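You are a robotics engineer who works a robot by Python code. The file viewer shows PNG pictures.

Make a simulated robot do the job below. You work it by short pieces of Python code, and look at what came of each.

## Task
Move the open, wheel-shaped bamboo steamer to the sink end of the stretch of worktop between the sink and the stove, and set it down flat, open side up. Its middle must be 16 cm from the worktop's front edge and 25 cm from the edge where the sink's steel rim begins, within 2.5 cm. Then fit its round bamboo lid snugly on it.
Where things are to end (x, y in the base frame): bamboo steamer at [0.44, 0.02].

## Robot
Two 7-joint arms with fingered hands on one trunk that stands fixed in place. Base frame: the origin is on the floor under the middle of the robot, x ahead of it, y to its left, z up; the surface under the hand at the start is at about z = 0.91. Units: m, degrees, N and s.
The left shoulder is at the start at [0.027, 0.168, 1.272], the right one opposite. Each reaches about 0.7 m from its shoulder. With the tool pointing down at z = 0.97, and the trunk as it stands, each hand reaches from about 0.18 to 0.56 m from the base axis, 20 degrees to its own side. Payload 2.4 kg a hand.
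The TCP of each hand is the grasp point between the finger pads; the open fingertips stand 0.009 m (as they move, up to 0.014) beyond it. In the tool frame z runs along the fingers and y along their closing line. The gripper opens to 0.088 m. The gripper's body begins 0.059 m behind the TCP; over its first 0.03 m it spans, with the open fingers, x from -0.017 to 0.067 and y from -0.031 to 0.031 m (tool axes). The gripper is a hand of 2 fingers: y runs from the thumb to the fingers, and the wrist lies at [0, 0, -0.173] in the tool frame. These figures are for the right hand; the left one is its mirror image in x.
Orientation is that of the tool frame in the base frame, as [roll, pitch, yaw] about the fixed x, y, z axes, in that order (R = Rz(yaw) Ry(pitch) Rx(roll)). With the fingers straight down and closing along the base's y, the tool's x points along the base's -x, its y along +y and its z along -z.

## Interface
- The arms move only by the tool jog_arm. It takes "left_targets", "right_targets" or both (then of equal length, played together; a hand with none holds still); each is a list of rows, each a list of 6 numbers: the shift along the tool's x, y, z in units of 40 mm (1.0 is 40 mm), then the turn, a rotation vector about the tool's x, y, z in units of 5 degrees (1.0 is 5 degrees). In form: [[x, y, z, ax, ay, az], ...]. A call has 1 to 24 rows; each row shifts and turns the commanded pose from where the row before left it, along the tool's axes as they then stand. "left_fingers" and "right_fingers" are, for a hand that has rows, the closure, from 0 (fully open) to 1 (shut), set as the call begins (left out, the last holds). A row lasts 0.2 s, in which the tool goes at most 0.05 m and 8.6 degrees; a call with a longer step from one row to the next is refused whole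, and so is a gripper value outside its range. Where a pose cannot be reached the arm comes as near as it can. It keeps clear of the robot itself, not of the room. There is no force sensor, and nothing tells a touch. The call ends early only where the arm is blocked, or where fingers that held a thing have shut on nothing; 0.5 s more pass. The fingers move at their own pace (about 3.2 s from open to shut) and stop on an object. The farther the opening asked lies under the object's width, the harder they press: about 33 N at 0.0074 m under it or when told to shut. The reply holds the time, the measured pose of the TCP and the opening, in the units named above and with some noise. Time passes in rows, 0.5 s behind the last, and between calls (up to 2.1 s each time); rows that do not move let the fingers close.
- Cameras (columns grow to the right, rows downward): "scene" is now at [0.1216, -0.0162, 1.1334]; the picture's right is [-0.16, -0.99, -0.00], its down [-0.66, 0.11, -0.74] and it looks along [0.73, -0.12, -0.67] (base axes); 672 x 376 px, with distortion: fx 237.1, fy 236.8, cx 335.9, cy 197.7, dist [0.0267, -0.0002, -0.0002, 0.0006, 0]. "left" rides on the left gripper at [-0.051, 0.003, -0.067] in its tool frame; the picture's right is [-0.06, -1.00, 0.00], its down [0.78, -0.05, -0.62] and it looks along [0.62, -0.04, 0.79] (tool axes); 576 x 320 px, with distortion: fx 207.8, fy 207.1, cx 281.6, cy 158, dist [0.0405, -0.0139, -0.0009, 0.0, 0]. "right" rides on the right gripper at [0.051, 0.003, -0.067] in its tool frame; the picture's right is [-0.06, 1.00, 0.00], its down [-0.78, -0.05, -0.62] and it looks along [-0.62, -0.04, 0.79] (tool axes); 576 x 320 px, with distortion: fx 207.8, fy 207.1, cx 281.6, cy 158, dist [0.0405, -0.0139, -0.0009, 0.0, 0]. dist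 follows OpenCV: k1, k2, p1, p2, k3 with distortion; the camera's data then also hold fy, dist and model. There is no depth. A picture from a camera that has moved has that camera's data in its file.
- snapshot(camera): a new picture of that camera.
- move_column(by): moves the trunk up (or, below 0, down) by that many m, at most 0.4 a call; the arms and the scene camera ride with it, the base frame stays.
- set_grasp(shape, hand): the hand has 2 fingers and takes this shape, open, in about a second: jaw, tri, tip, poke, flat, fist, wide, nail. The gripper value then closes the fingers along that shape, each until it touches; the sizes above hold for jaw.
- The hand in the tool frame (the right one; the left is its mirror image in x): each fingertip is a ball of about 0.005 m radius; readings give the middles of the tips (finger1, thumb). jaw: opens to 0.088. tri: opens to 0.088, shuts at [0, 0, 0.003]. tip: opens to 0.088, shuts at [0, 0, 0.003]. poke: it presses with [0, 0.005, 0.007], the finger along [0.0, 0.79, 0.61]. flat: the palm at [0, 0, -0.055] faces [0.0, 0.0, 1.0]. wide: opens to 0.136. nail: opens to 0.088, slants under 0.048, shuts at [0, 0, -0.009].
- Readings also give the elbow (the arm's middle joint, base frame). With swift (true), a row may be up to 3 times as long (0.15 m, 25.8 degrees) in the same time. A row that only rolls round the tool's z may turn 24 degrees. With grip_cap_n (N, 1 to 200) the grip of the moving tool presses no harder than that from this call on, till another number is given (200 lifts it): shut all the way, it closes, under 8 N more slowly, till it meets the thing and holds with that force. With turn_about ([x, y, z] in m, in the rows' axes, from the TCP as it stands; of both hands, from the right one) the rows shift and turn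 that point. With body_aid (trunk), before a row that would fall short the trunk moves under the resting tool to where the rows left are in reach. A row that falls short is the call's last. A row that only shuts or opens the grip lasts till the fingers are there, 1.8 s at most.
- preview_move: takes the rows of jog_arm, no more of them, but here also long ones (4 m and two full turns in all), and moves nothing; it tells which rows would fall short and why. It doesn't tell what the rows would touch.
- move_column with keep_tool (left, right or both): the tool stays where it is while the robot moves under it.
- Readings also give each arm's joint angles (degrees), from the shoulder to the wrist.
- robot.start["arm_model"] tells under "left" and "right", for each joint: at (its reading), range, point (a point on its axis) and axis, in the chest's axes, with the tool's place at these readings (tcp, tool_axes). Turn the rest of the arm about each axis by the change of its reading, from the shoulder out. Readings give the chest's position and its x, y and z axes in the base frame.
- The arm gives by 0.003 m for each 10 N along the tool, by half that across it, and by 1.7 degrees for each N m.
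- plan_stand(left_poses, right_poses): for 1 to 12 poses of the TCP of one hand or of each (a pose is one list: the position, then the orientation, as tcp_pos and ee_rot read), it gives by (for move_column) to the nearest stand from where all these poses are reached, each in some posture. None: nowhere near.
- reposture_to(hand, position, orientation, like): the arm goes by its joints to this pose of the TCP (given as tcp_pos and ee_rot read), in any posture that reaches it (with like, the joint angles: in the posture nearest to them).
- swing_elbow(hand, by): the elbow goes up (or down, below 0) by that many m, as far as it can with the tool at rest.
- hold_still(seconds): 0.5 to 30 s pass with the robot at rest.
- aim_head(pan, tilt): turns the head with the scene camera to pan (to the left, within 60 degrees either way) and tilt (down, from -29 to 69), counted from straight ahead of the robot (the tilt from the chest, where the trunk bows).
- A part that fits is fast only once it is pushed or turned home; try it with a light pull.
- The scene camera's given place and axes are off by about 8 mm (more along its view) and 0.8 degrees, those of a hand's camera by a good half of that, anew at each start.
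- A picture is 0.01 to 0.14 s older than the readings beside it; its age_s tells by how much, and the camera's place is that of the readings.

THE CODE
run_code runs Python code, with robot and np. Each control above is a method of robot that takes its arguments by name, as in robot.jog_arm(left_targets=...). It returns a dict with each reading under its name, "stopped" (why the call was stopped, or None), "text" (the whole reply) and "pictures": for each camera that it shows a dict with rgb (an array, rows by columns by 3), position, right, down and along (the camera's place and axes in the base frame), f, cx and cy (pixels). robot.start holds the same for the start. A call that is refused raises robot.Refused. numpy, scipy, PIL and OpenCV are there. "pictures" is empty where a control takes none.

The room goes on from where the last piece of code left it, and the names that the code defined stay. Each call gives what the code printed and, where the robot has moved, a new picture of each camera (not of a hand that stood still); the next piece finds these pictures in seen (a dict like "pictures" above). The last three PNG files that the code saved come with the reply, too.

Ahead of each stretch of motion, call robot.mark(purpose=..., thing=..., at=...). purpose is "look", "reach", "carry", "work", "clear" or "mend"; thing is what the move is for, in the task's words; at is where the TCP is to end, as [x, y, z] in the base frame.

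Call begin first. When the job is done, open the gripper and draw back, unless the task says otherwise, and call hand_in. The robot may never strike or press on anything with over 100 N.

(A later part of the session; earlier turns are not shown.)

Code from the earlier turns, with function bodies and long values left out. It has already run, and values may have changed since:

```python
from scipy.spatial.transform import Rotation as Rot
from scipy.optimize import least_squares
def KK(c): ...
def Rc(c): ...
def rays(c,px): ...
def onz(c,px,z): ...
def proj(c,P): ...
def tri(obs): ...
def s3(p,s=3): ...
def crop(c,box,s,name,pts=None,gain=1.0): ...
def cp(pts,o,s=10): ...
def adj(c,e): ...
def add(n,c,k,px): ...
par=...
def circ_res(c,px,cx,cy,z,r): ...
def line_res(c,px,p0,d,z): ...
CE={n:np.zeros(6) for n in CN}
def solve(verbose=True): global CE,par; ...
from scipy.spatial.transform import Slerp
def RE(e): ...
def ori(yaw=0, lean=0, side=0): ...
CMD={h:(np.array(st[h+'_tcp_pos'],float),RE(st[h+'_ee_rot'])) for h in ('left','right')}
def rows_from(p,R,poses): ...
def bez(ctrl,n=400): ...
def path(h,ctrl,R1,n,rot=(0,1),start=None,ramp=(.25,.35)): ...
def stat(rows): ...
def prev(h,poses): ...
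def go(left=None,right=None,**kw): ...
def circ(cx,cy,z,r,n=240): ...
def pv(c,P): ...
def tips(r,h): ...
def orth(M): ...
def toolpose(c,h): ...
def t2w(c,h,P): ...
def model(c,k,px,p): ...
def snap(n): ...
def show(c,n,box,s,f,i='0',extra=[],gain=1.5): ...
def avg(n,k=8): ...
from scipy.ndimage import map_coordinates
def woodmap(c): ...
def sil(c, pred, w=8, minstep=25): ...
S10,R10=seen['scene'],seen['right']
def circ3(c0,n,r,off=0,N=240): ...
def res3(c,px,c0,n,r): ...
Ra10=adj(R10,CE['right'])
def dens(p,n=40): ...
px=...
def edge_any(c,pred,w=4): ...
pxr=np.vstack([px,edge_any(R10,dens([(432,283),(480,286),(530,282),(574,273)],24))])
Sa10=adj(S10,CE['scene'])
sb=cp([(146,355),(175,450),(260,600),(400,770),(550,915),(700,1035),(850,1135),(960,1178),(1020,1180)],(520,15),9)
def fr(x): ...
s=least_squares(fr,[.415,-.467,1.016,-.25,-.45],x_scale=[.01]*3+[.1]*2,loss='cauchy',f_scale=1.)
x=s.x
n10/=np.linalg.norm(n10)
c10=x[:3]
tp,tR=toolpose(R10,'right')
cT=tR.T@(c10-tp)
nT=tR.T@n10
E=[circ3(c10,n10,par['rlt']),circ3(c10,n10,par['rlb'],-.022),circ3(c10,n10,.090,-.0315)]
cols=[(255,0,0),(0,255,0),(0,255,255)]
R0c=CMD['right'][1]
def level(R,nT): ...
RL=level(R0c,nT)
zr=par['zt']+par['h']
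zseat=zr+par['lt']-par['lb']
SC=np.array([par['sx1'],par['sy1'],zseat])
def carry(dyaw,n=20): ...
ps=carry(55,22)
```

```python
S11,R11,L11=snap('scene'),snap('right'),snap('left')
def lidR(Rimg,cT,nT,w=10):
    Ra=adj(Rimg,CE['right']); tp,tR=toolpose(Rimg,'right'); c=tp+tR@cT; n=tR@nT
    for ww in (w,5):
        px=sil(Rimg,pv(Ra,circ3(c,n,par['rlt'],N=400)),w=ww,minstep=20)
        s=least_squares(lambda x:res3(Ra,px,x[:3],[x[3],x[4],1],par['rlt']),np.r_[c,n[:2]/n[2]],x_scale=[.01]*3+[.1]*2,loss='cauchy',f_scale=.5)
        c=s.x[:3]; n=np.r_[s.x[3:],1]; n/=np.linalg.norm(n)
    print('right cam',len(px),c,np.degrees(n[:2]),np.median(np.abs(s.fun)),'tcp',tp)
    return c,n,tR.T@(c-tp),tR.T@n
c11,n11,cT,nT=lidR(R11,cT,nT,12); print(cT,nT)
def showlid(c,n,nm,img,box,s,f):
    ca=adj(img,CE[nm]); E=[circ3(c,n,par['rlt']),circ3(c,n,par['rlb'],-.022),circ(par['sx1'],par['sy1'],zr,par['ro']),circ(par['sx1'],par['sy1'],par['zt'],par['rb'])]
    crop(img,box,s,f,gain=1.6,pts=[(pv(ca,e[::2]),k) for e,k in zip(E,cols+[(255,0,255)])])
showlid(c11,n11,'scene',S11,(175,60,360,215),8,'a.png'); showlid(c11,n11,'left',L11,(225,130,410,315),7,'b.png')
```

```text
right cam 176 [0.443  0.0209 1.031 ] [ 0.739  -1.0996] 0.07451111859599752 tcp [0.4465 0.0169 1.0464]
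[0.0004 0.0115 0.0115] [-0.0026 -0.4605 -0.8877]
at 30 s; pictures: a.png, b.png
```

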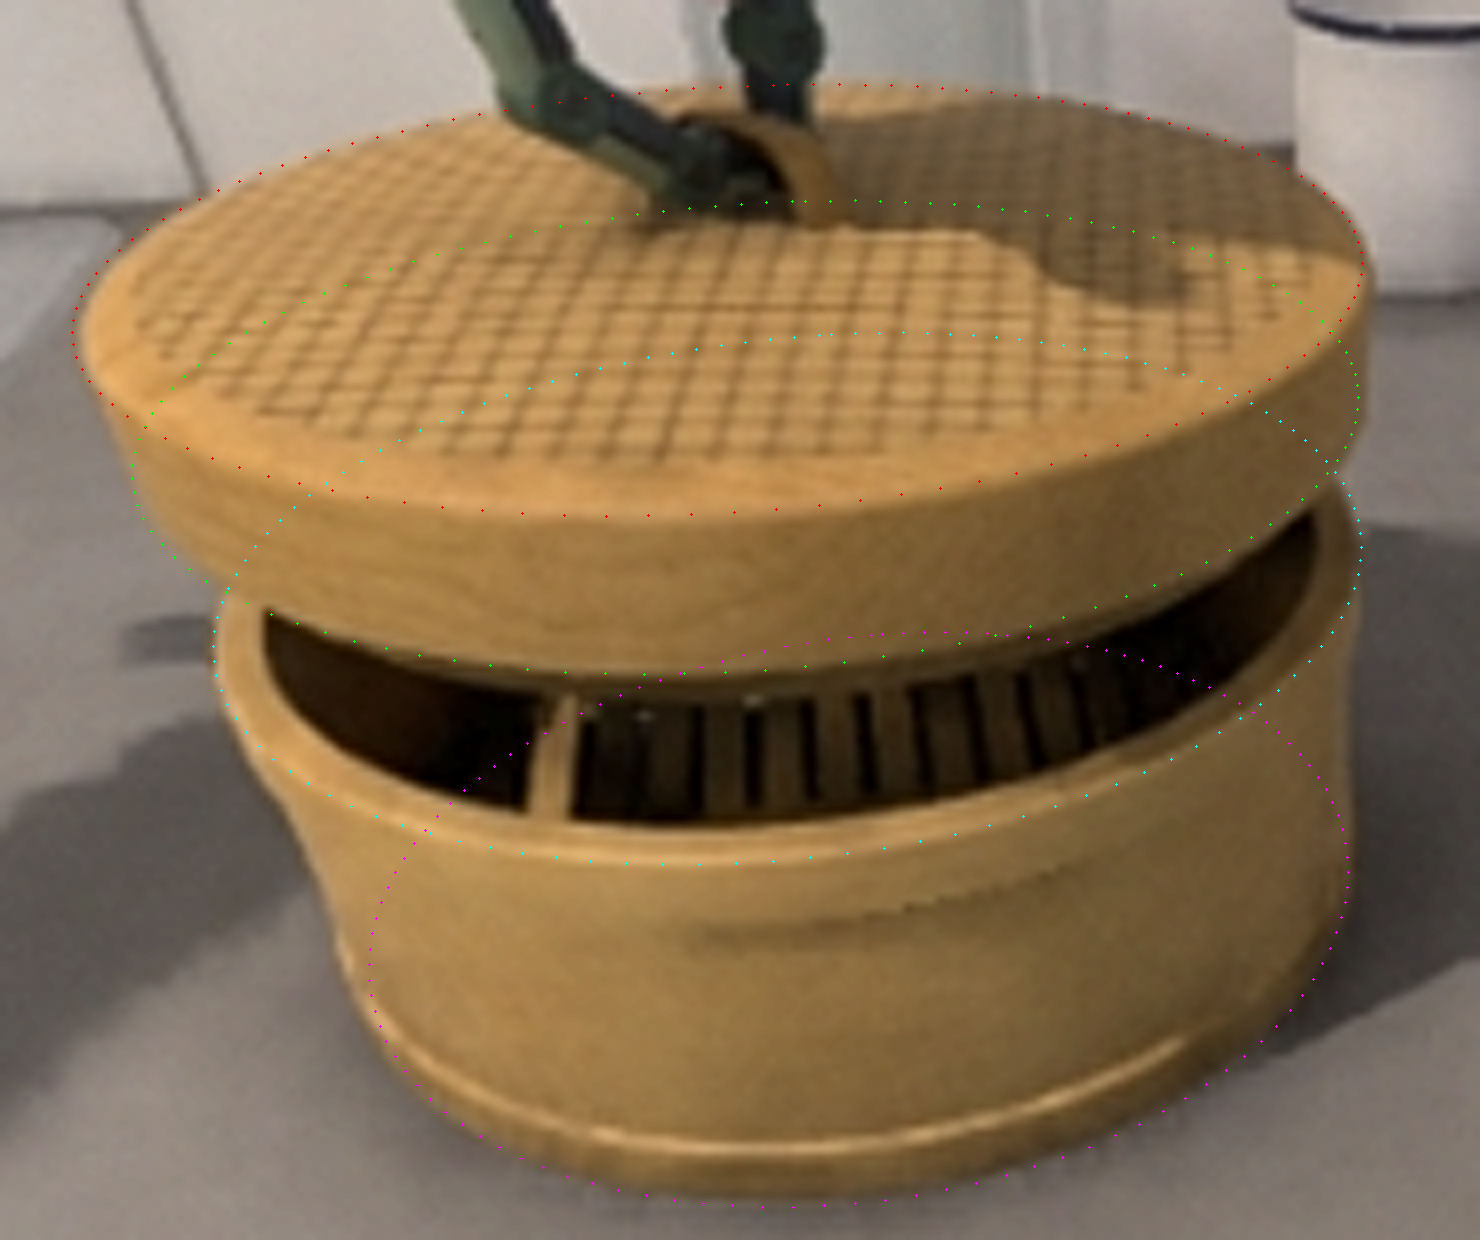

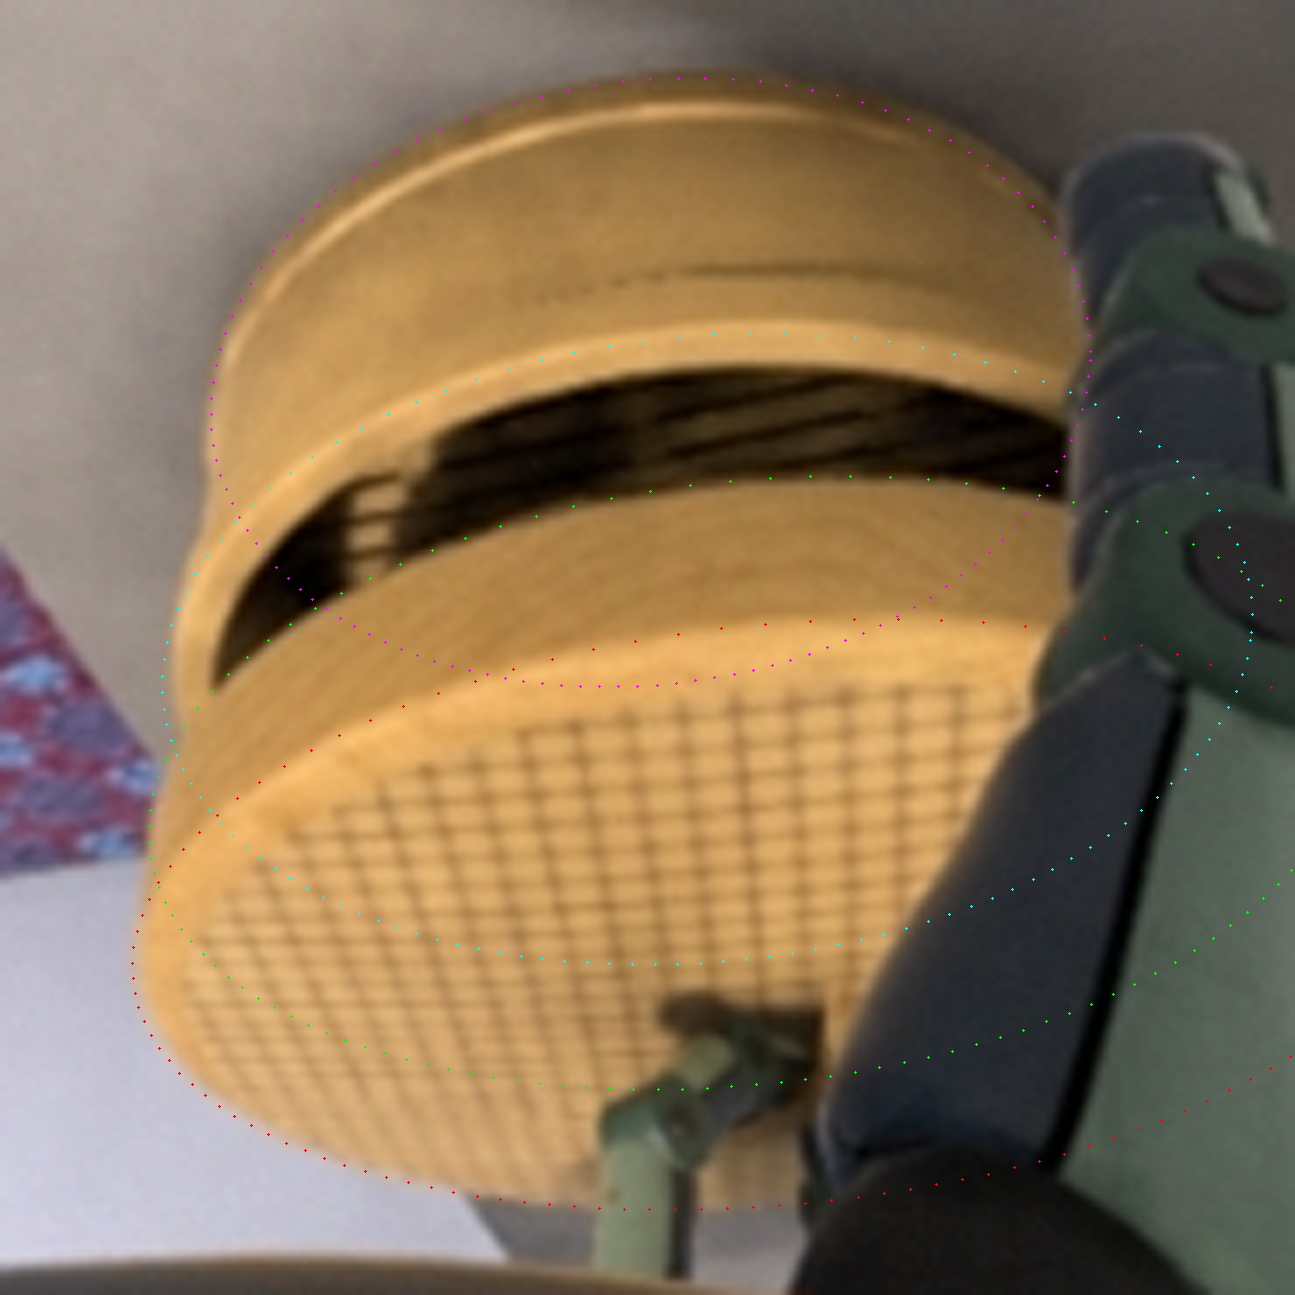

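```python
Sa11,La11=adj(S11,CE['scene']),adj(L11,CE['left'])
o=(175,60)
sLB=cp([(133,480),(160,535),(215,585),(270,612),(380,650),(500,671),(620,677),(760,673),(900,657),(1030,630),(1150,592),(1250,545),(1320,495),(1355,450),(1366,405)],o,8)
sLT=cp([(80,330),(110,265),(200,200),(330,150),(470,113),(900,82),(1050,95),(1200,132),(1310,190),(1372,270),(450,510),(650,520),(860,503),(1080,460)],o,8)
sRO=cp([(216,650),(250,735),(350,805),(500,850),(670,865),(850,853),(1020,812),(1200,738),(1320,645),(1360,550)],o,8)
sRI=edge_any(S11,dens(cp([(263,630),(300,720),(400,780),(520,813),(680,827),(850,814),(1000,779),(1150,720),(1270,635),(1318,530)],o,8),24),2.5)
o=(225,130)
lLB=edge_any(L11,dens(cp([(218,690),(300,620),(400,563),(520,520),(650,492),(800,477),(950,480),(1060,497)],o,7),20),2.5)
lRI=edge_any(L11,dens(cp([(213,680),(240,590),(310,515),(450,432),(600,385),(760,367),(900,378),(1050,420)],o,7),20),2.5)
lRO=cp([(173,670),(190,580),(260,490),(400,398),(600,338),(770,320),(930,335),(1060,372)],o,7)
lLT=cp([(140,950),(165,1035),(250,1115),(380,1172),(520,1200),(750,1203),(580,652),(860,620)],o,7)
def sh(c,t): d=dict(c); d['position']=np.array(c['position'])+t; return d
def f(x):
    c=x[:3]; n=np.r_[x[3:5],1]; n/=np.linalg.norm(n); r=[]
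    for cam,t,LB,LT,RO,RI in((Sa11,x[5:8],sLB,sLT,sRO,sRI),(La11,x[8:11],lLB,lLT,lRO,lRI)):
        k=sh(cam,t); r+=[res3(k,LB,c-n*x[11],n,x[12]),res3(k,LT,c,n,x[12]),circ_res(k,RO,SC[0],SC[1],zr,x[12]),circ_res(k,RI,SC[0],SC[1],zr,x[13]),t/.004]
    return np.concatenate(r)
s=least_squares(f,np.r_[c11,n11[:2],np.zeros(6),.022,.0997,.0917],x_scale=.01,loss='soft_l1',f_scale=.5); x=s.x
print(x,np.degrees(x[3:5]),np.std(s.fun)); print('offset',x[:3]-SC)
```

```text
[ 0.4419  0.0193  1.031   0.0091 -0.0207 -0.0003 -0.0003 -0.0001 -0.0018 -0.0007  0.0006  0.022   0.0999  0.0914] [ 0.5208 -1.1847] 0.30545248164893707
offset [ 0.0016 -0.0012  0.028 ]
at 30 s; pictures: none, as the robot has not moved
```

```python
pc,Rcmd=CMD['right']; cl=pc+Rcmd.apply(cT)
nm=np.array([np.radians(.6),np.radians(-1.15),1]); nm/=np.linalg.norm(nm)
ax=np.cross(nm,[0,0,1]); Rn=Rot.from_rotvec(ax)*Rcmd
off=np.array([-.0016,.0012,0]); sl=Slerp([0,1],Rot.concatenate([Rcmd,Rn]))
ps=[]
for u,dz in((.4,.003),(.8,.008),(1,.013),(1,.017),(1,.0205),(1,.024)):
    R=sl(u); ps.append((cl+off*u-[0,0,dz]-R.apply(cT),R))
r=go(right=ps)
S12,R12,L12=snap('scene'),snap('right'),snap('left')
c12,n12,cT2,nT2=lidR(R12,cT,nT,10); print(cT2,nT2)
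showlid(c12,n12,'scene',S12,(175,60,360,215),8,'a.png'); showlid(c12,n12,'left',L12,(225,130,410,315),7,'b.png')
```

```text
right cmd [0.4444 0.0182 1.0244] [-152.5626    0.2842 -143.1389]
clock: 31.3
left_tcp_pos: [0.4394, 0.2224, 1.0689]
left_ee_rot: [-179.9, -0.3, -110.2]
left_finger_gap: 0.0873
left_shape: jaw
left_fingertips: [[0.0004, 0.0492, 0.0029], [-0.0003, -0.0505, 0.0031]]
left_joint angles: [84.1, 49.5, -84.6, 88.5, -94.9, 89.2, 18.5]
left_elbow: [0.2222, 0.3564, 1.2463]
right_tcp_pos: [0.4433, 0.0188, 1.0215]
right_ee_rot: [-152.4, 0.0, -143.0]
right_finger_gap: 0.0021
right_shape: jaw
right_fingertips: [[-0.0003, 0.0021, 0.0017], [0.0002, -0.0025, 0.0015]]
right_joint angles: [82.1, 1.2, -97.1, 73.4, -119.5, 96.8, 127.1]
right_elbow: [0.2964, -0.1465, 1.2228]
right joints allow a turn about the tool's z of: [60.0, -300.0]
trunk travel left (down, up): [-0.5, 0.349]
chest position: [0.0124, 0.0036, 1.2717]
chest axes: [[0.9994, 0.0, -0.0337], [0.0, 1.0, -0.0013], [0.0337, 0.0013, 0.9994]]
head pan, tilt: [-9.2, 42.1]
right cam 175 [0.44   0.0213 1.0071] [-0.1919  0.1713] 0.06477603286283284 tcp [0.4438 0.0179 1.0227]
[0.001  0.0117 0.0115] [ 0.0002 -0.4597 -0.8881]
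at 31 s; pictures: scene, right, a.png, b.png
```

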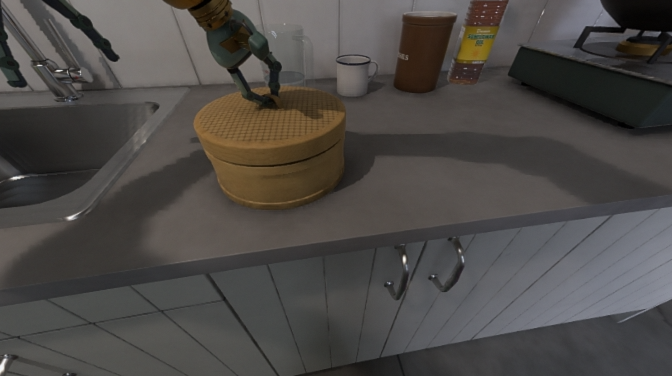

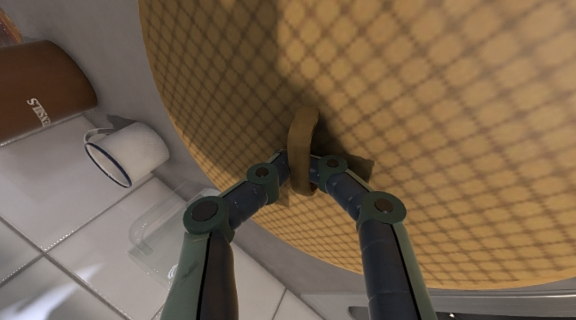

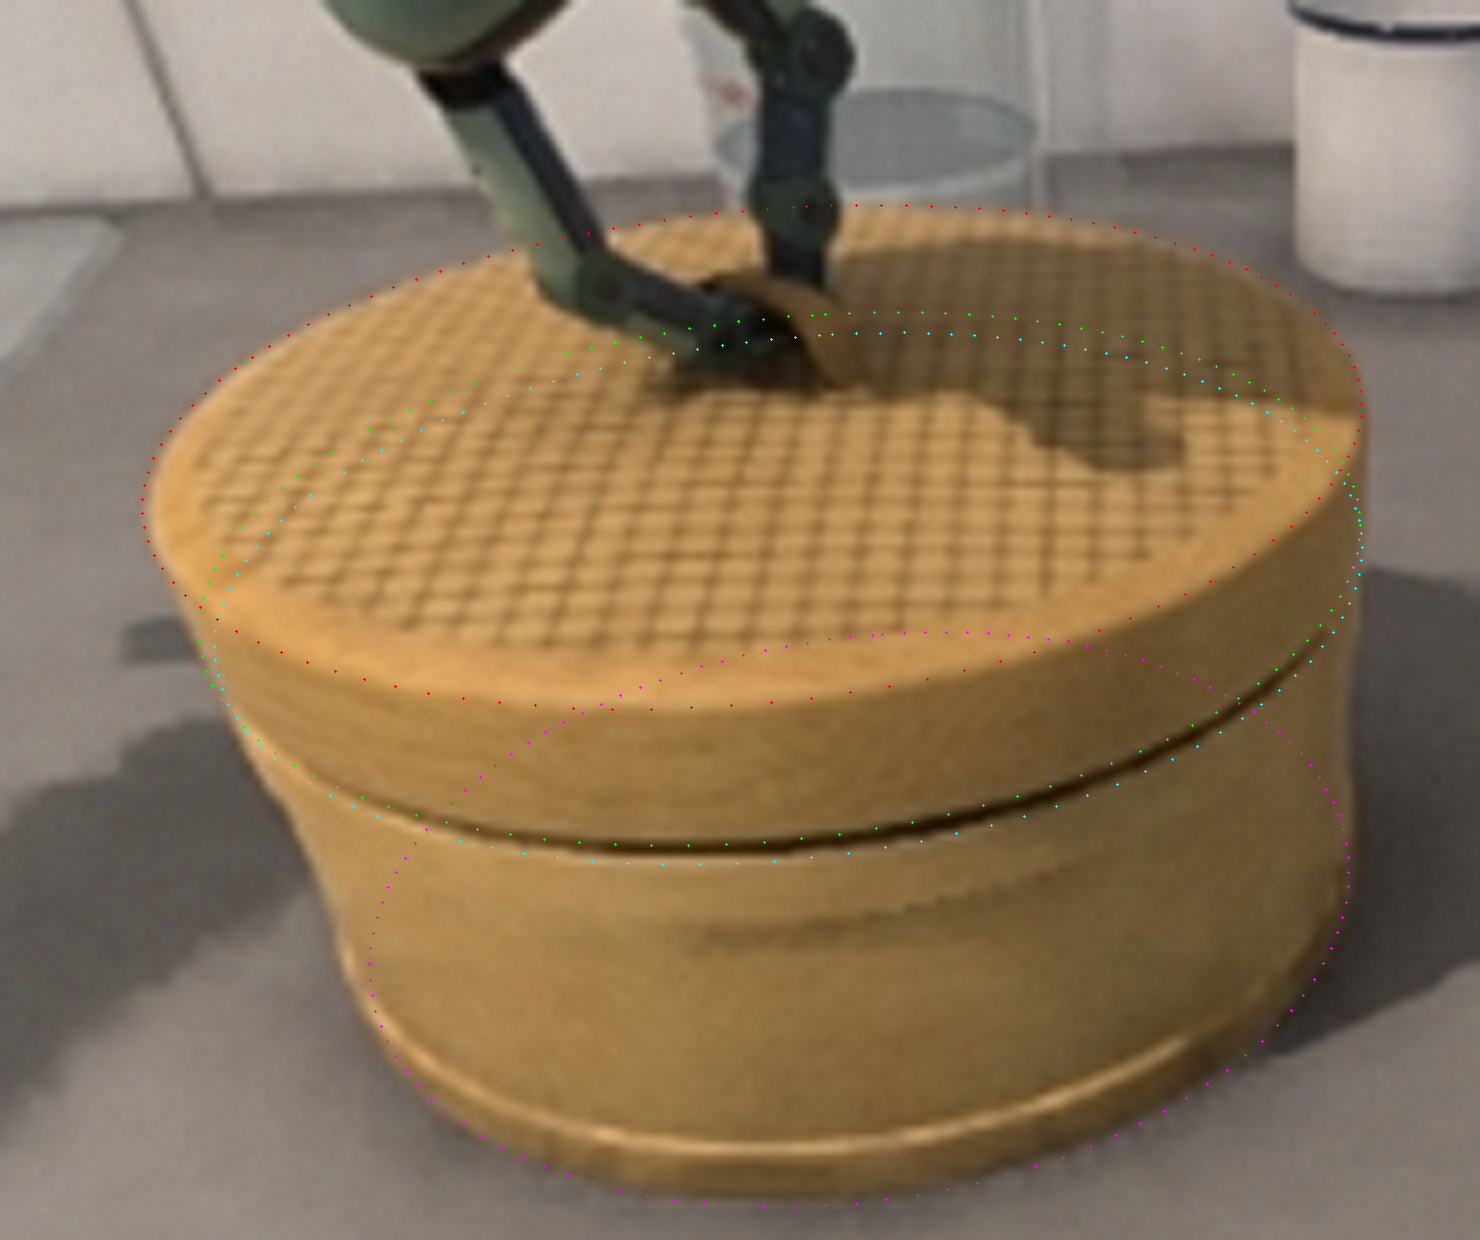

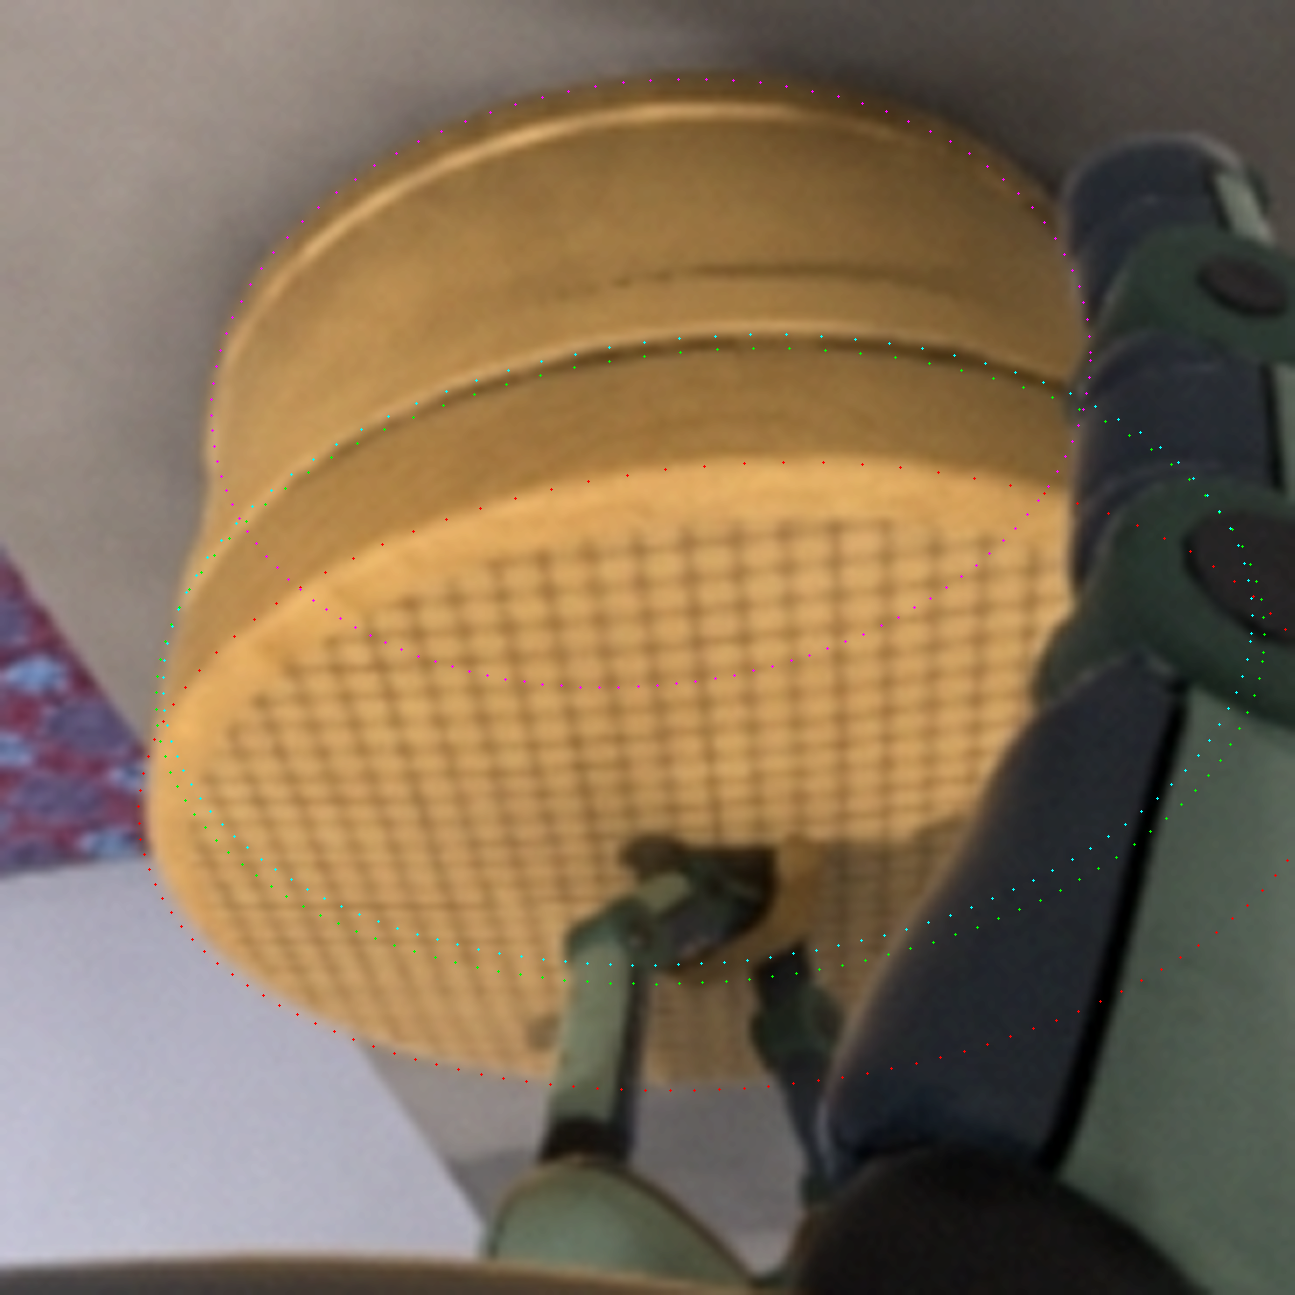

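```python
p,R=CMD['right']
robot.mark(purpose='work',thing='bamboo lid',at=(p-[0,0,.0075]).tolist())
r=go(right=[(p-[0,0,d],R) for d in (.003,.0055,.0075)])
S13,R13,L13=snap('scene'),snap('right'),snap('left')
c13,n13,cT2,nT2=lidR(R13,cT,nT,10); print(cT2,nT2)
crop(S13,(175,60,360,215),8,'a.png',gain=1.6); crop(L13,(225,130,410,315),7,'b.png',gain=1.5)
```

```text
right cmd [0.4444 0.0182 1.0169] [-152.5626    0.2842 -143.1389]
clock: 32.1
left_tcp_pos: [0.4387, 0.2216, 1.0696]
left_ee_rot: [-179.9, -0.3, -110.2]
left_finger_gap: 0.0873
left_shape: jaw
left_fingertips: [[0.0004, 0.0492, 0.0029], [-0.0003, -0.0505, 0.0031]]
left_joint angles: [84.1, 49.4, -84.6, 88.2, -94.9, 89.2, 18.4]
left_elbow: [0.2244, 0.3571, 1.2494]
right_tcp_pos: [0.4409, 0.0208, 1.0183]
right_ee_rot: [-152.5, 0.1, -143.1]
right_finger_gap: 0.0025
right_shape: jaw
right_fingertips: [[-0.0005, -0.0008, 0.0], [0.0, -0.0039, 0.0017]]
right_joint angles: [81.5, 0.9, -97.4, 72.8, -119.9, 96.3, 127.1]
right_elbow: [0.2921, -0.1451, 1.2213]
right joints allow a turn about the tool's z of: [60.0, -300.0]
trunk travel left (down, up): [-0.5, 0.349]
chest position: [0.0102, 0.0012, 1.273]
chest axes: [[0.9995, 0.0, -0.0324], [-0.0001, 1.0, -0.0015], [0.0324, 0.0015, 0.9995]]
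head pan, tilt: [-9.1, 42.1]
right cam 175 [0.4416 0.0225 1.0048] [-0.1564  0.1437] 0.06727317897850832 tcp [0.4437 0.0201 1.0189]
[0.0003 0.0094 0.011 ] [-0.0029 -0.4607 -0.8876]
at 32 s; pictures: scene, right, a.png, b.png
```

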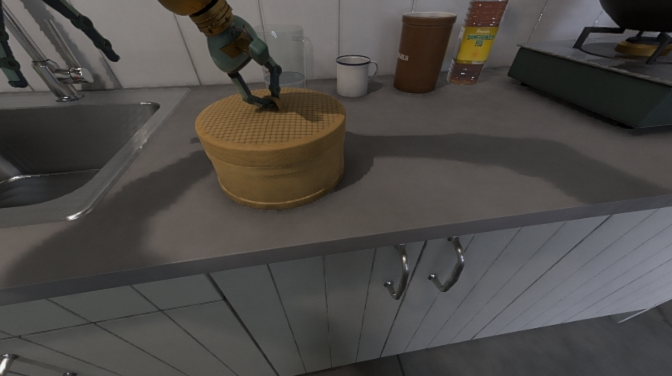

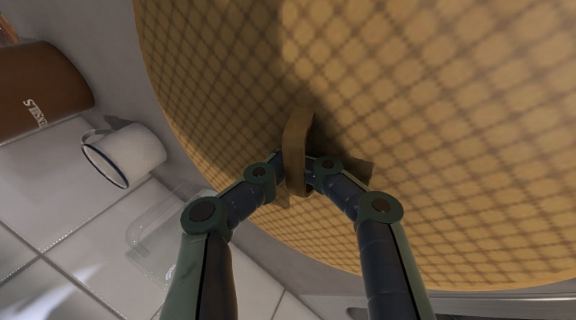

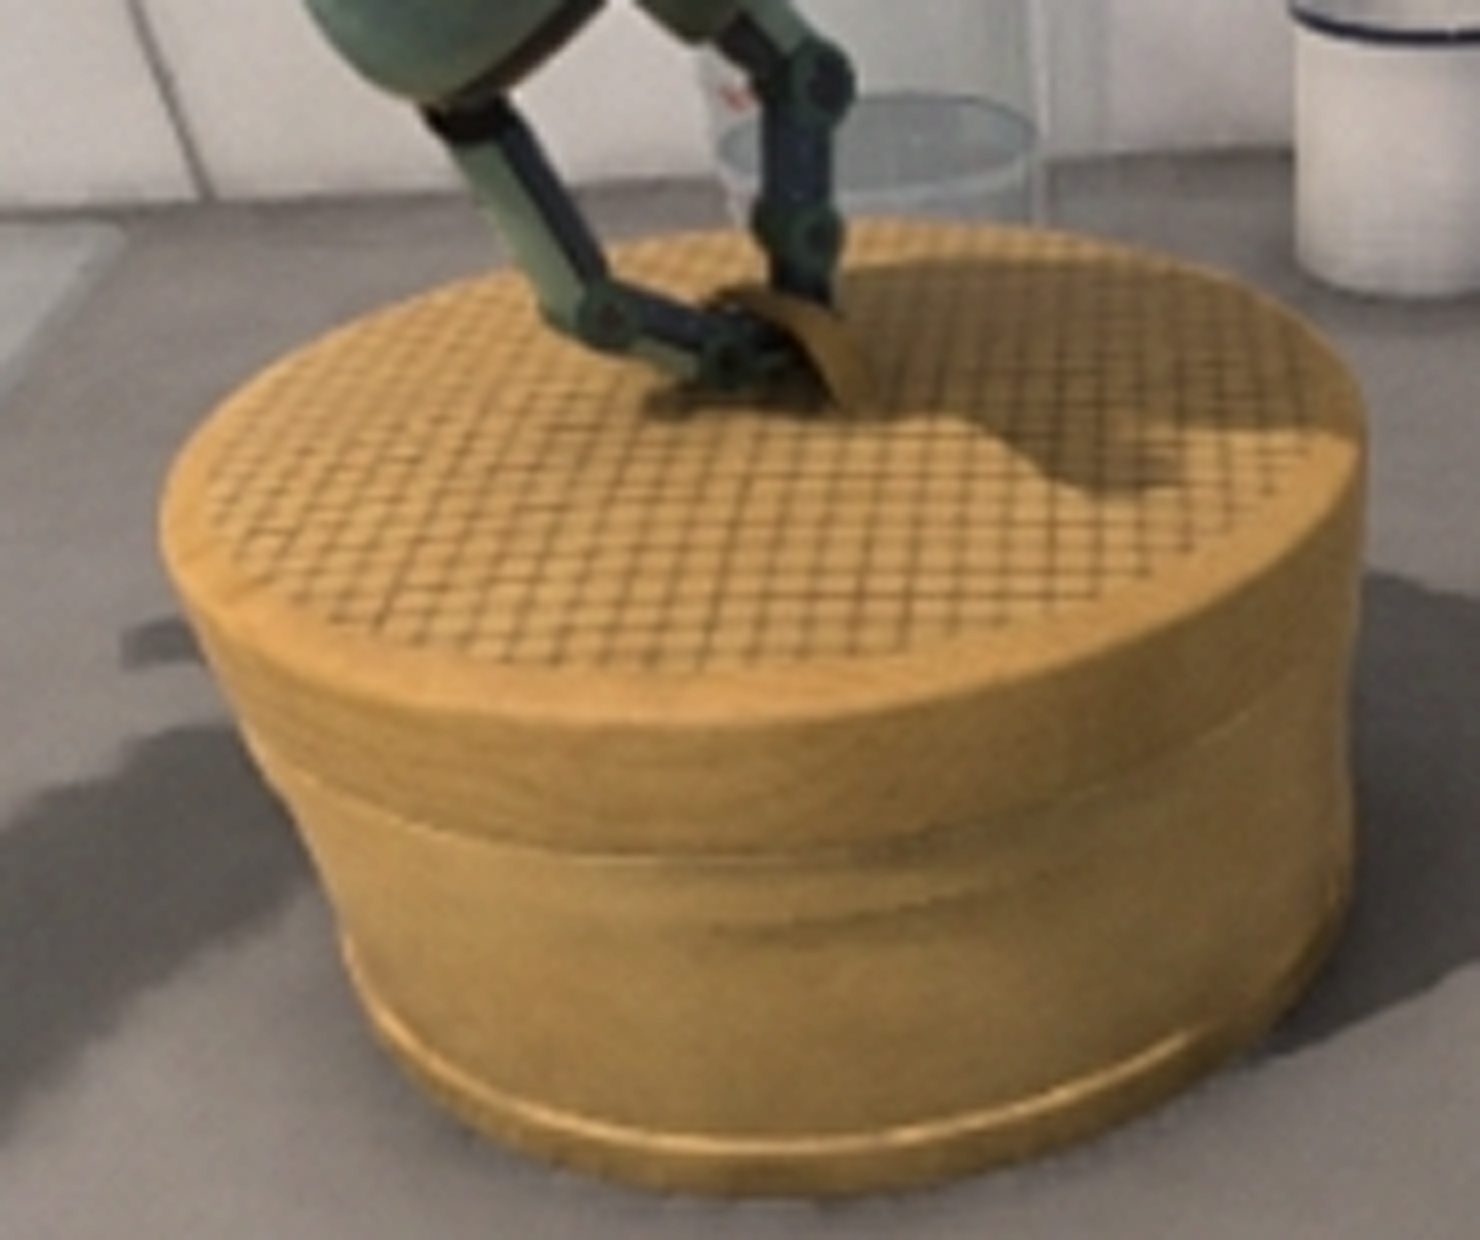

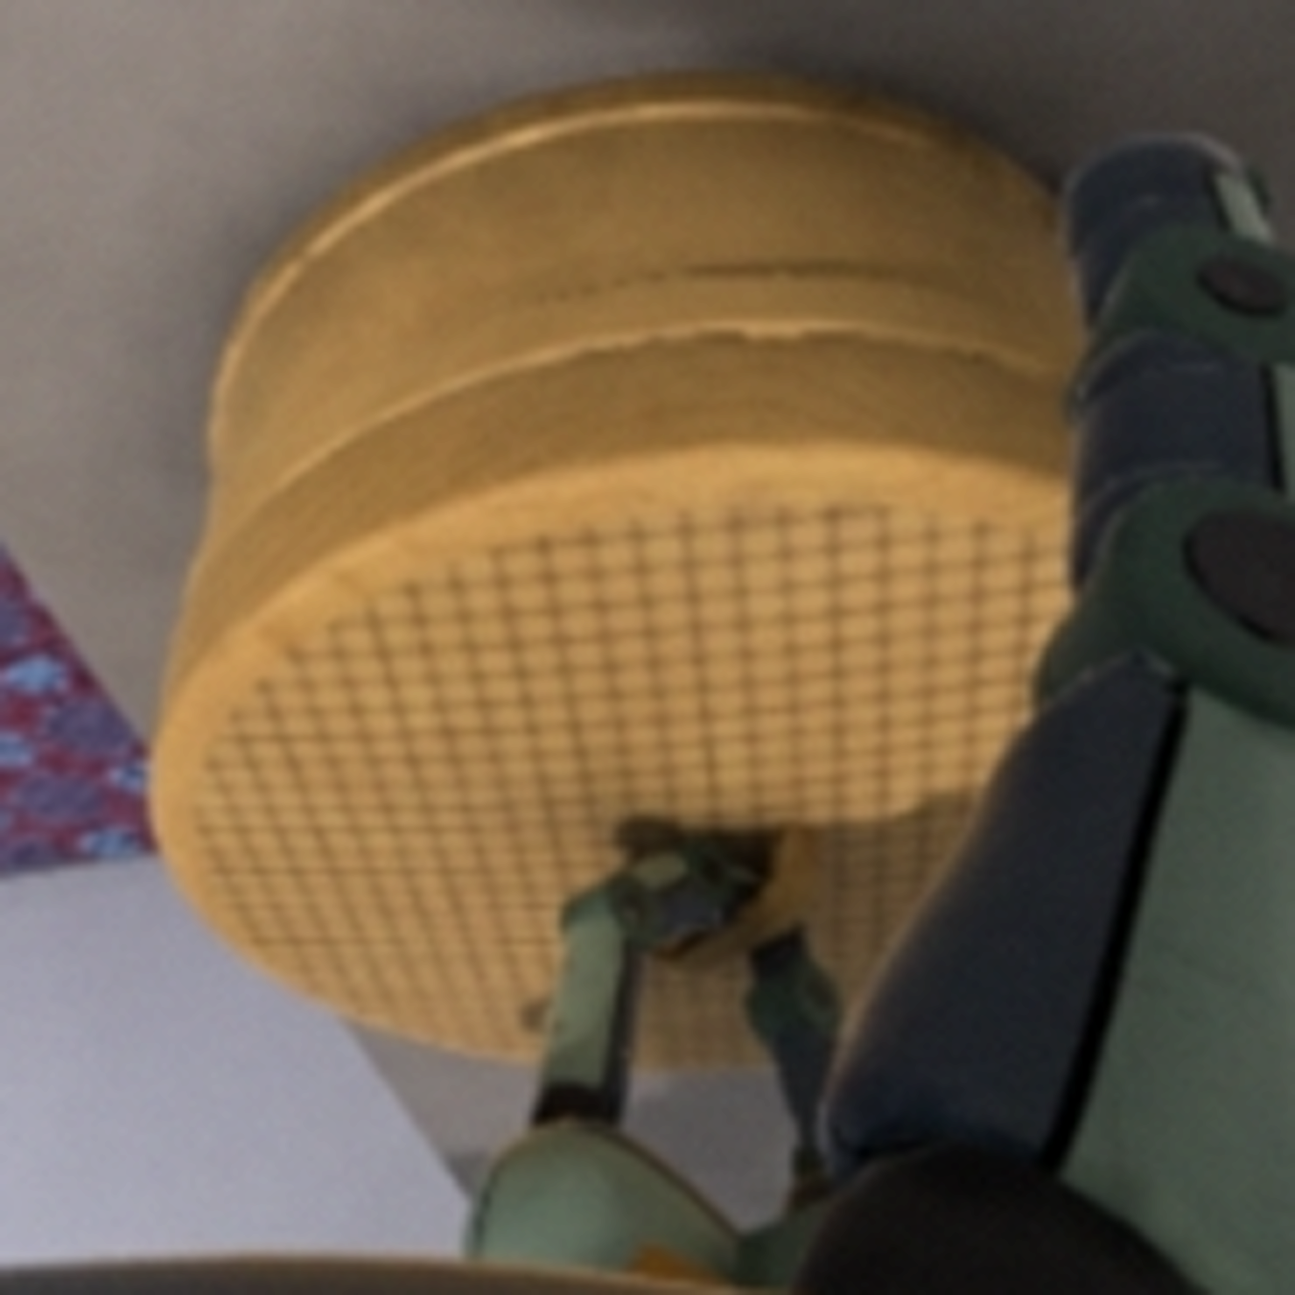

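```python
p,R=CMD['right']
robot.mark(purpose='work',thing='bamboo lid',at=(p-[0,0,.005]).tolist())
r=go(right=[(p-[0,0,d],R) for d in (.0025,.005)])
S14,R14,L14=snap('scene'),snap('right'),snap('left')
c14,n14,cT3,nT3=lidR(R14,cT2,nT2,10); print(cT3,nT3)
crop(S14,(175,60,360,215),8,'a.png',gain=1.6); crop(L14,(225,130,410,315),7,'b.png',gain=1.5)
```

```text
right cmd [0.4444 0.0182 1.0119] [-152.5626    0.2842 -143.1389]
clock: 32.7
left_tcp_pos: [0.4383, 0.2213, 1.0697]
left_ee_rot: [-179.9, -0.3, -110.2]
left_finger_gap: 0.0873
left_shape: jaw
left_fingertips: [[0.0004, 0.0492, 0.0029], [-0.0003, -0.0505, 0.0031]]
left_joint angles: [84.1, 49.1, -84.7, 87.7, -94.9, 89.1, 18.1]
left_elbow: [0.2212, 0.3562, 1.248]
right_tcp_pos: [0.4411, 0.02, 1.0173]
right_ee_rot: [-152.3, 0.3, -142.9]
right_finger_gap: 0.0029
right_shape: jaw
right_fingertips: [[-0.0005, -0.0008, 0.0], [0.0, -0.0049, 0.0024]]
right_joint angles: [81.4, 0.7, -97.4, 72.2, -120.1, 96.0, 126.8]
right_elbow: [0.2946, -0.1467, 1.2177]
right joints allow a turn about the tool's z of: [60.0, -300.0]
trunk travel left (down, up): [-0.5, 0.349]
chest position: [0.0093, 0.0016, 1.2726]
chest axes: [[0.9995, 0.0, -0.031], [0.0, 1.0, -0.0013], [0.031, 0.0013, 0.9995]]
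head pan, tilt: [-9.2, 42.1]
right cam 175 [0.4401 0.0224 1.0044] [-0.1033  0.0195] 0.07700760047443987 tcp [0.4424 0.0206 1.0178]
[0.0008 0.0087 0.0106] [-0.0031 -0.4608 -0.8875]
at 33 s; pictures: scene, a.png, b.png
```

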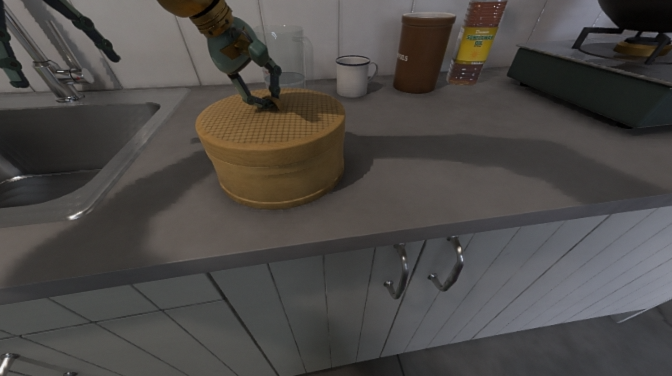

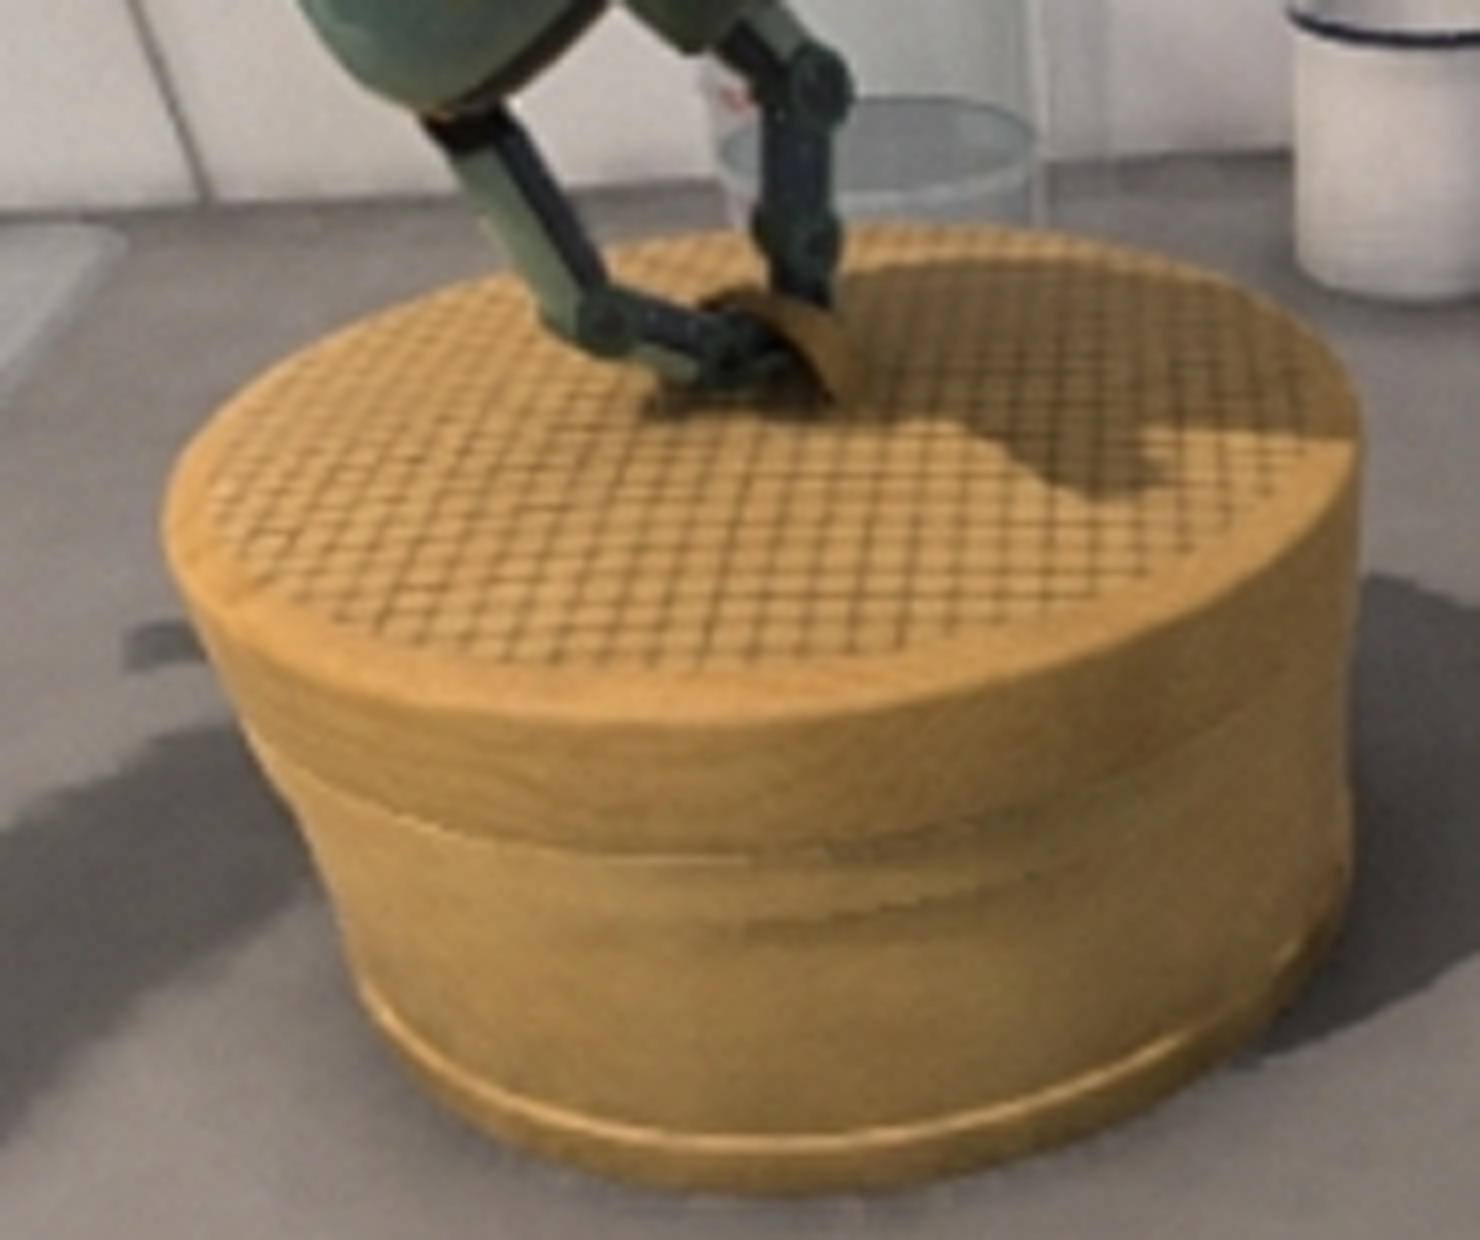

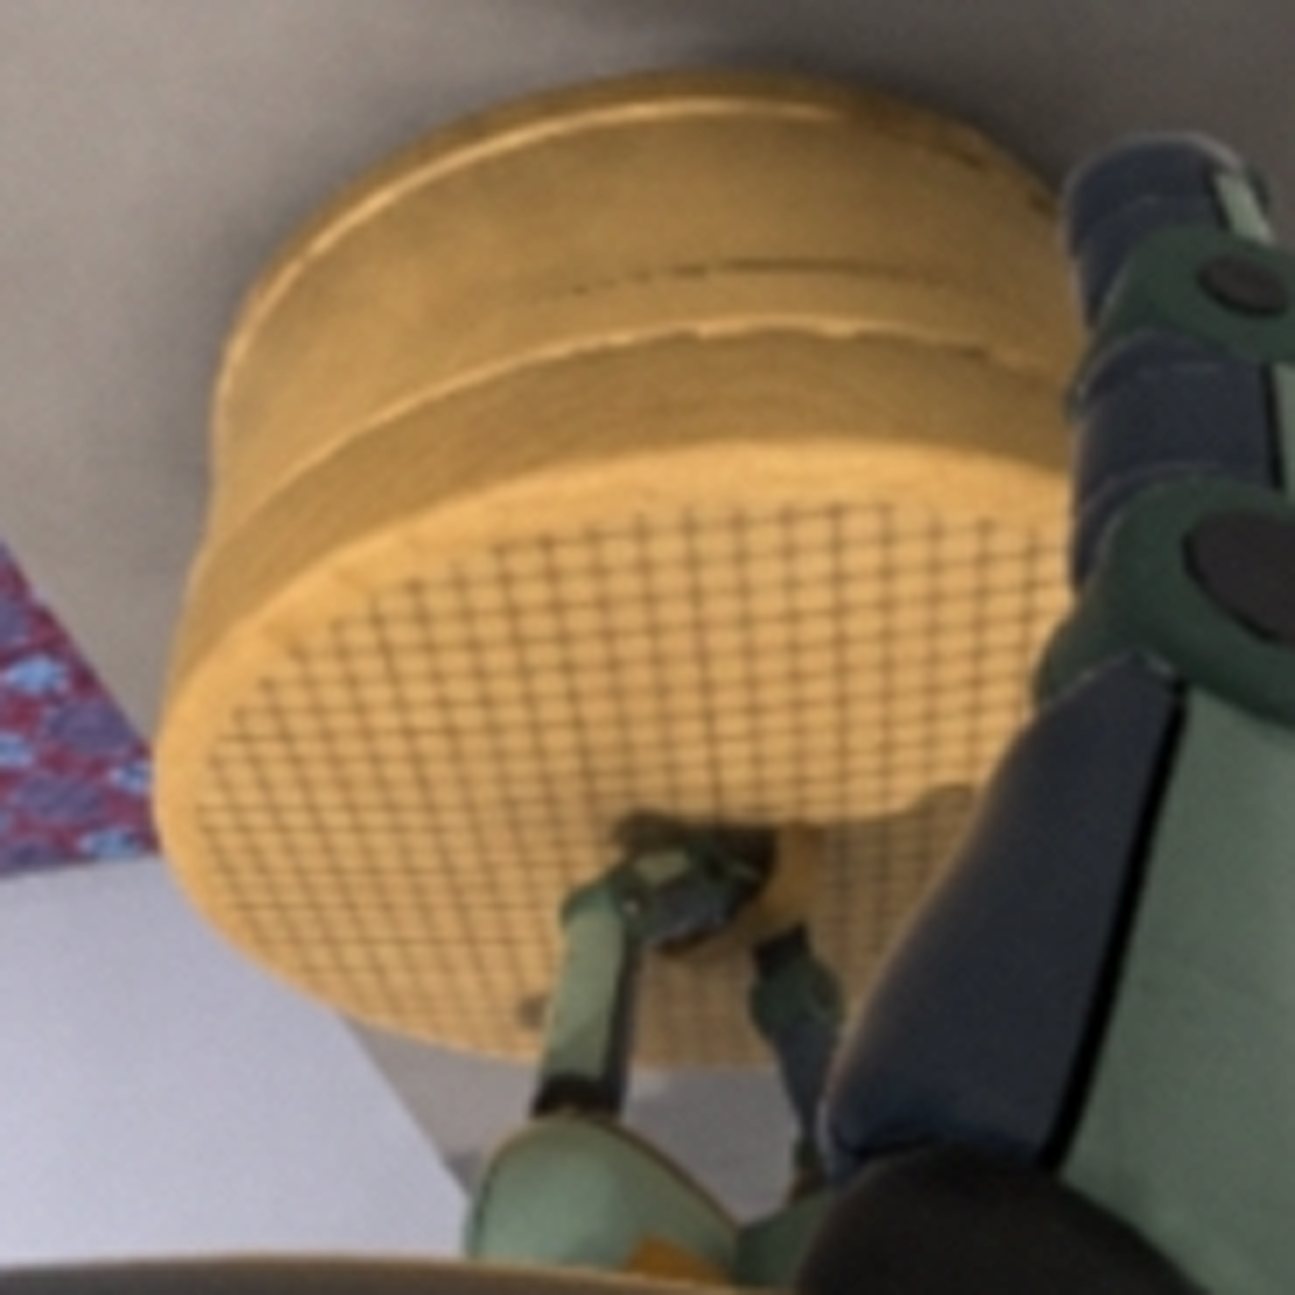

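```python
p,R=CMD['right']
robot.mark(purpose='clear',thing='bamboo lid',at=(p+[0,0,.02]).tolist())
r=go(right=[(p+[0,0,d],R) for d in (.0045,.0085)])
print('-----')
p,R=CMD['right']
need=1.0185+.0068-r['right_tcp_pos'][2]; need=float(np.clip(need,0.002,.008)); print('rise',need)
r=go(right=[(p+[0,0,need*u],R) for u in (.4,.72,1)],right_fingers=.82)
S15,R15,L15=snap('scene'),snap('right'),snap('left')
c15,n15,cT4,nT4=lidR(R15,cT-nT*.006,nT,14); print(cT4,nT4)
crop(S15,(175,60,360,215),8,'a.png',gain=1.6); crop(R15,(220,80,400,220),8,'b.png',gain=1.6)
```

```text
right cmd [0.4444 0.0182 1.0204] [-152.5626    0.2842 -143.1389]
clock: 33.6
left_tcp_pos: [0.4383, 0.2217, 1.0688]
left_ee_rot: [-179.9, -0.3, -110.2]
left_finger_gap: 0.0873
left_shape: jaw
left_fingertips: [[0.0004, 0.0492, 0.0029], [-0.0003, -0.0505, 0.0031]]
left_joint angles: [84.2, 49.4, -84.6, 88.3, -94.9, 89.2, 18.5]
left_elbow: [0.2258, 0.3539, 1.2497]
right_tcp_pos: [0.4451, 0.0194, 1.0188]
right_ee_rot: [-152.5, 0.1, -143.2]
right_finger_gap: 0.0026
right_shape: jaw
right_fingertips: [[-0.0005, -0.0008, 0.0], [0.0004, -0.0038, 0.0021]]
right_joint angles: [81.6, 1.0, -97.3, 72.6, -119.8, 96.3, 126.8]
right_elbow: [0.2961, -0.1449, 1.2227]
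right joints allow a turn about the tool's z of: [60.0, -300.0]
trunk travel left (down, up): [-0.5, 0.349]
chest position: [0.0125, 0.0006, 1.2728]
chest axes: [[0.9994, -0.0001, -0.0335], [0.0001, 1.0, -0.0013], [0.0335, 0.0013, 0.9994]]
head pan, tilt: [-9.2, 42.1]
-----
rise 0.00649999999999995
right cmd [0.4444 0.0182 1.0269] [-152.5626    0.2842 -143.1389]
clock: 34.6
left_tcp_pos: [0.438, 0.2217, 1.0689]
left_ee_rot: [-179.9, -0.3, -110.2]
left_finger_gap: 0.0873
left_shape: jaw
left_fingertips: [[0.0004, 0.0492, 0.0029], [-0.0003, -0.0505, 0.0031]]
left_joint angles: [84.1, 49.6, -84.6, 88.5, -94.9, 89.2, 18.5]
left_elbow: [0.2222, 0.3553, 1.2466]
right_tcp_pos: [0.443, 0.0176, 1.0243]
right_ee_rot: [-152.4, 0.1, -143.1]
right_finger_gap: 0.0166
right_shape: jaw
right_fingertips: [[-0.0004, 0.0099, 0.0018], [0.0003, -0.0127, 0.0028]]
right_joint angles: [82.3, 1.4, -97.0, 73.8, -119.5, 97.1, 127.1]
right_elbow: [0.2931, -0.1473, 1.2252]
right joints allow a turn about the tool's z of: [60.0, -300.0]
trunk travel left (down, up): [-0.5, 0.349]
chest position: [0.0129, 0.0003, 1.2729]
chest axes: [[0.9994, -0.0001, -0.0338], [0.0, 1.0, -0.0011], [0.0338, 0.0011, 0.9994]]
head pan, tilt: [-9.2, 42.1]
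right cam 171 [0.438  0.0259 1.0049] [-0.1645  0.0821] 0.08179970254037354 tcp [0.4446 0.0178 1.0249]
[0.0004 0.0186 0.0129] [ 0.0008 -0.4613 -0.8872]
at 35 s; pictures: scene, right, a.png, b.png
```

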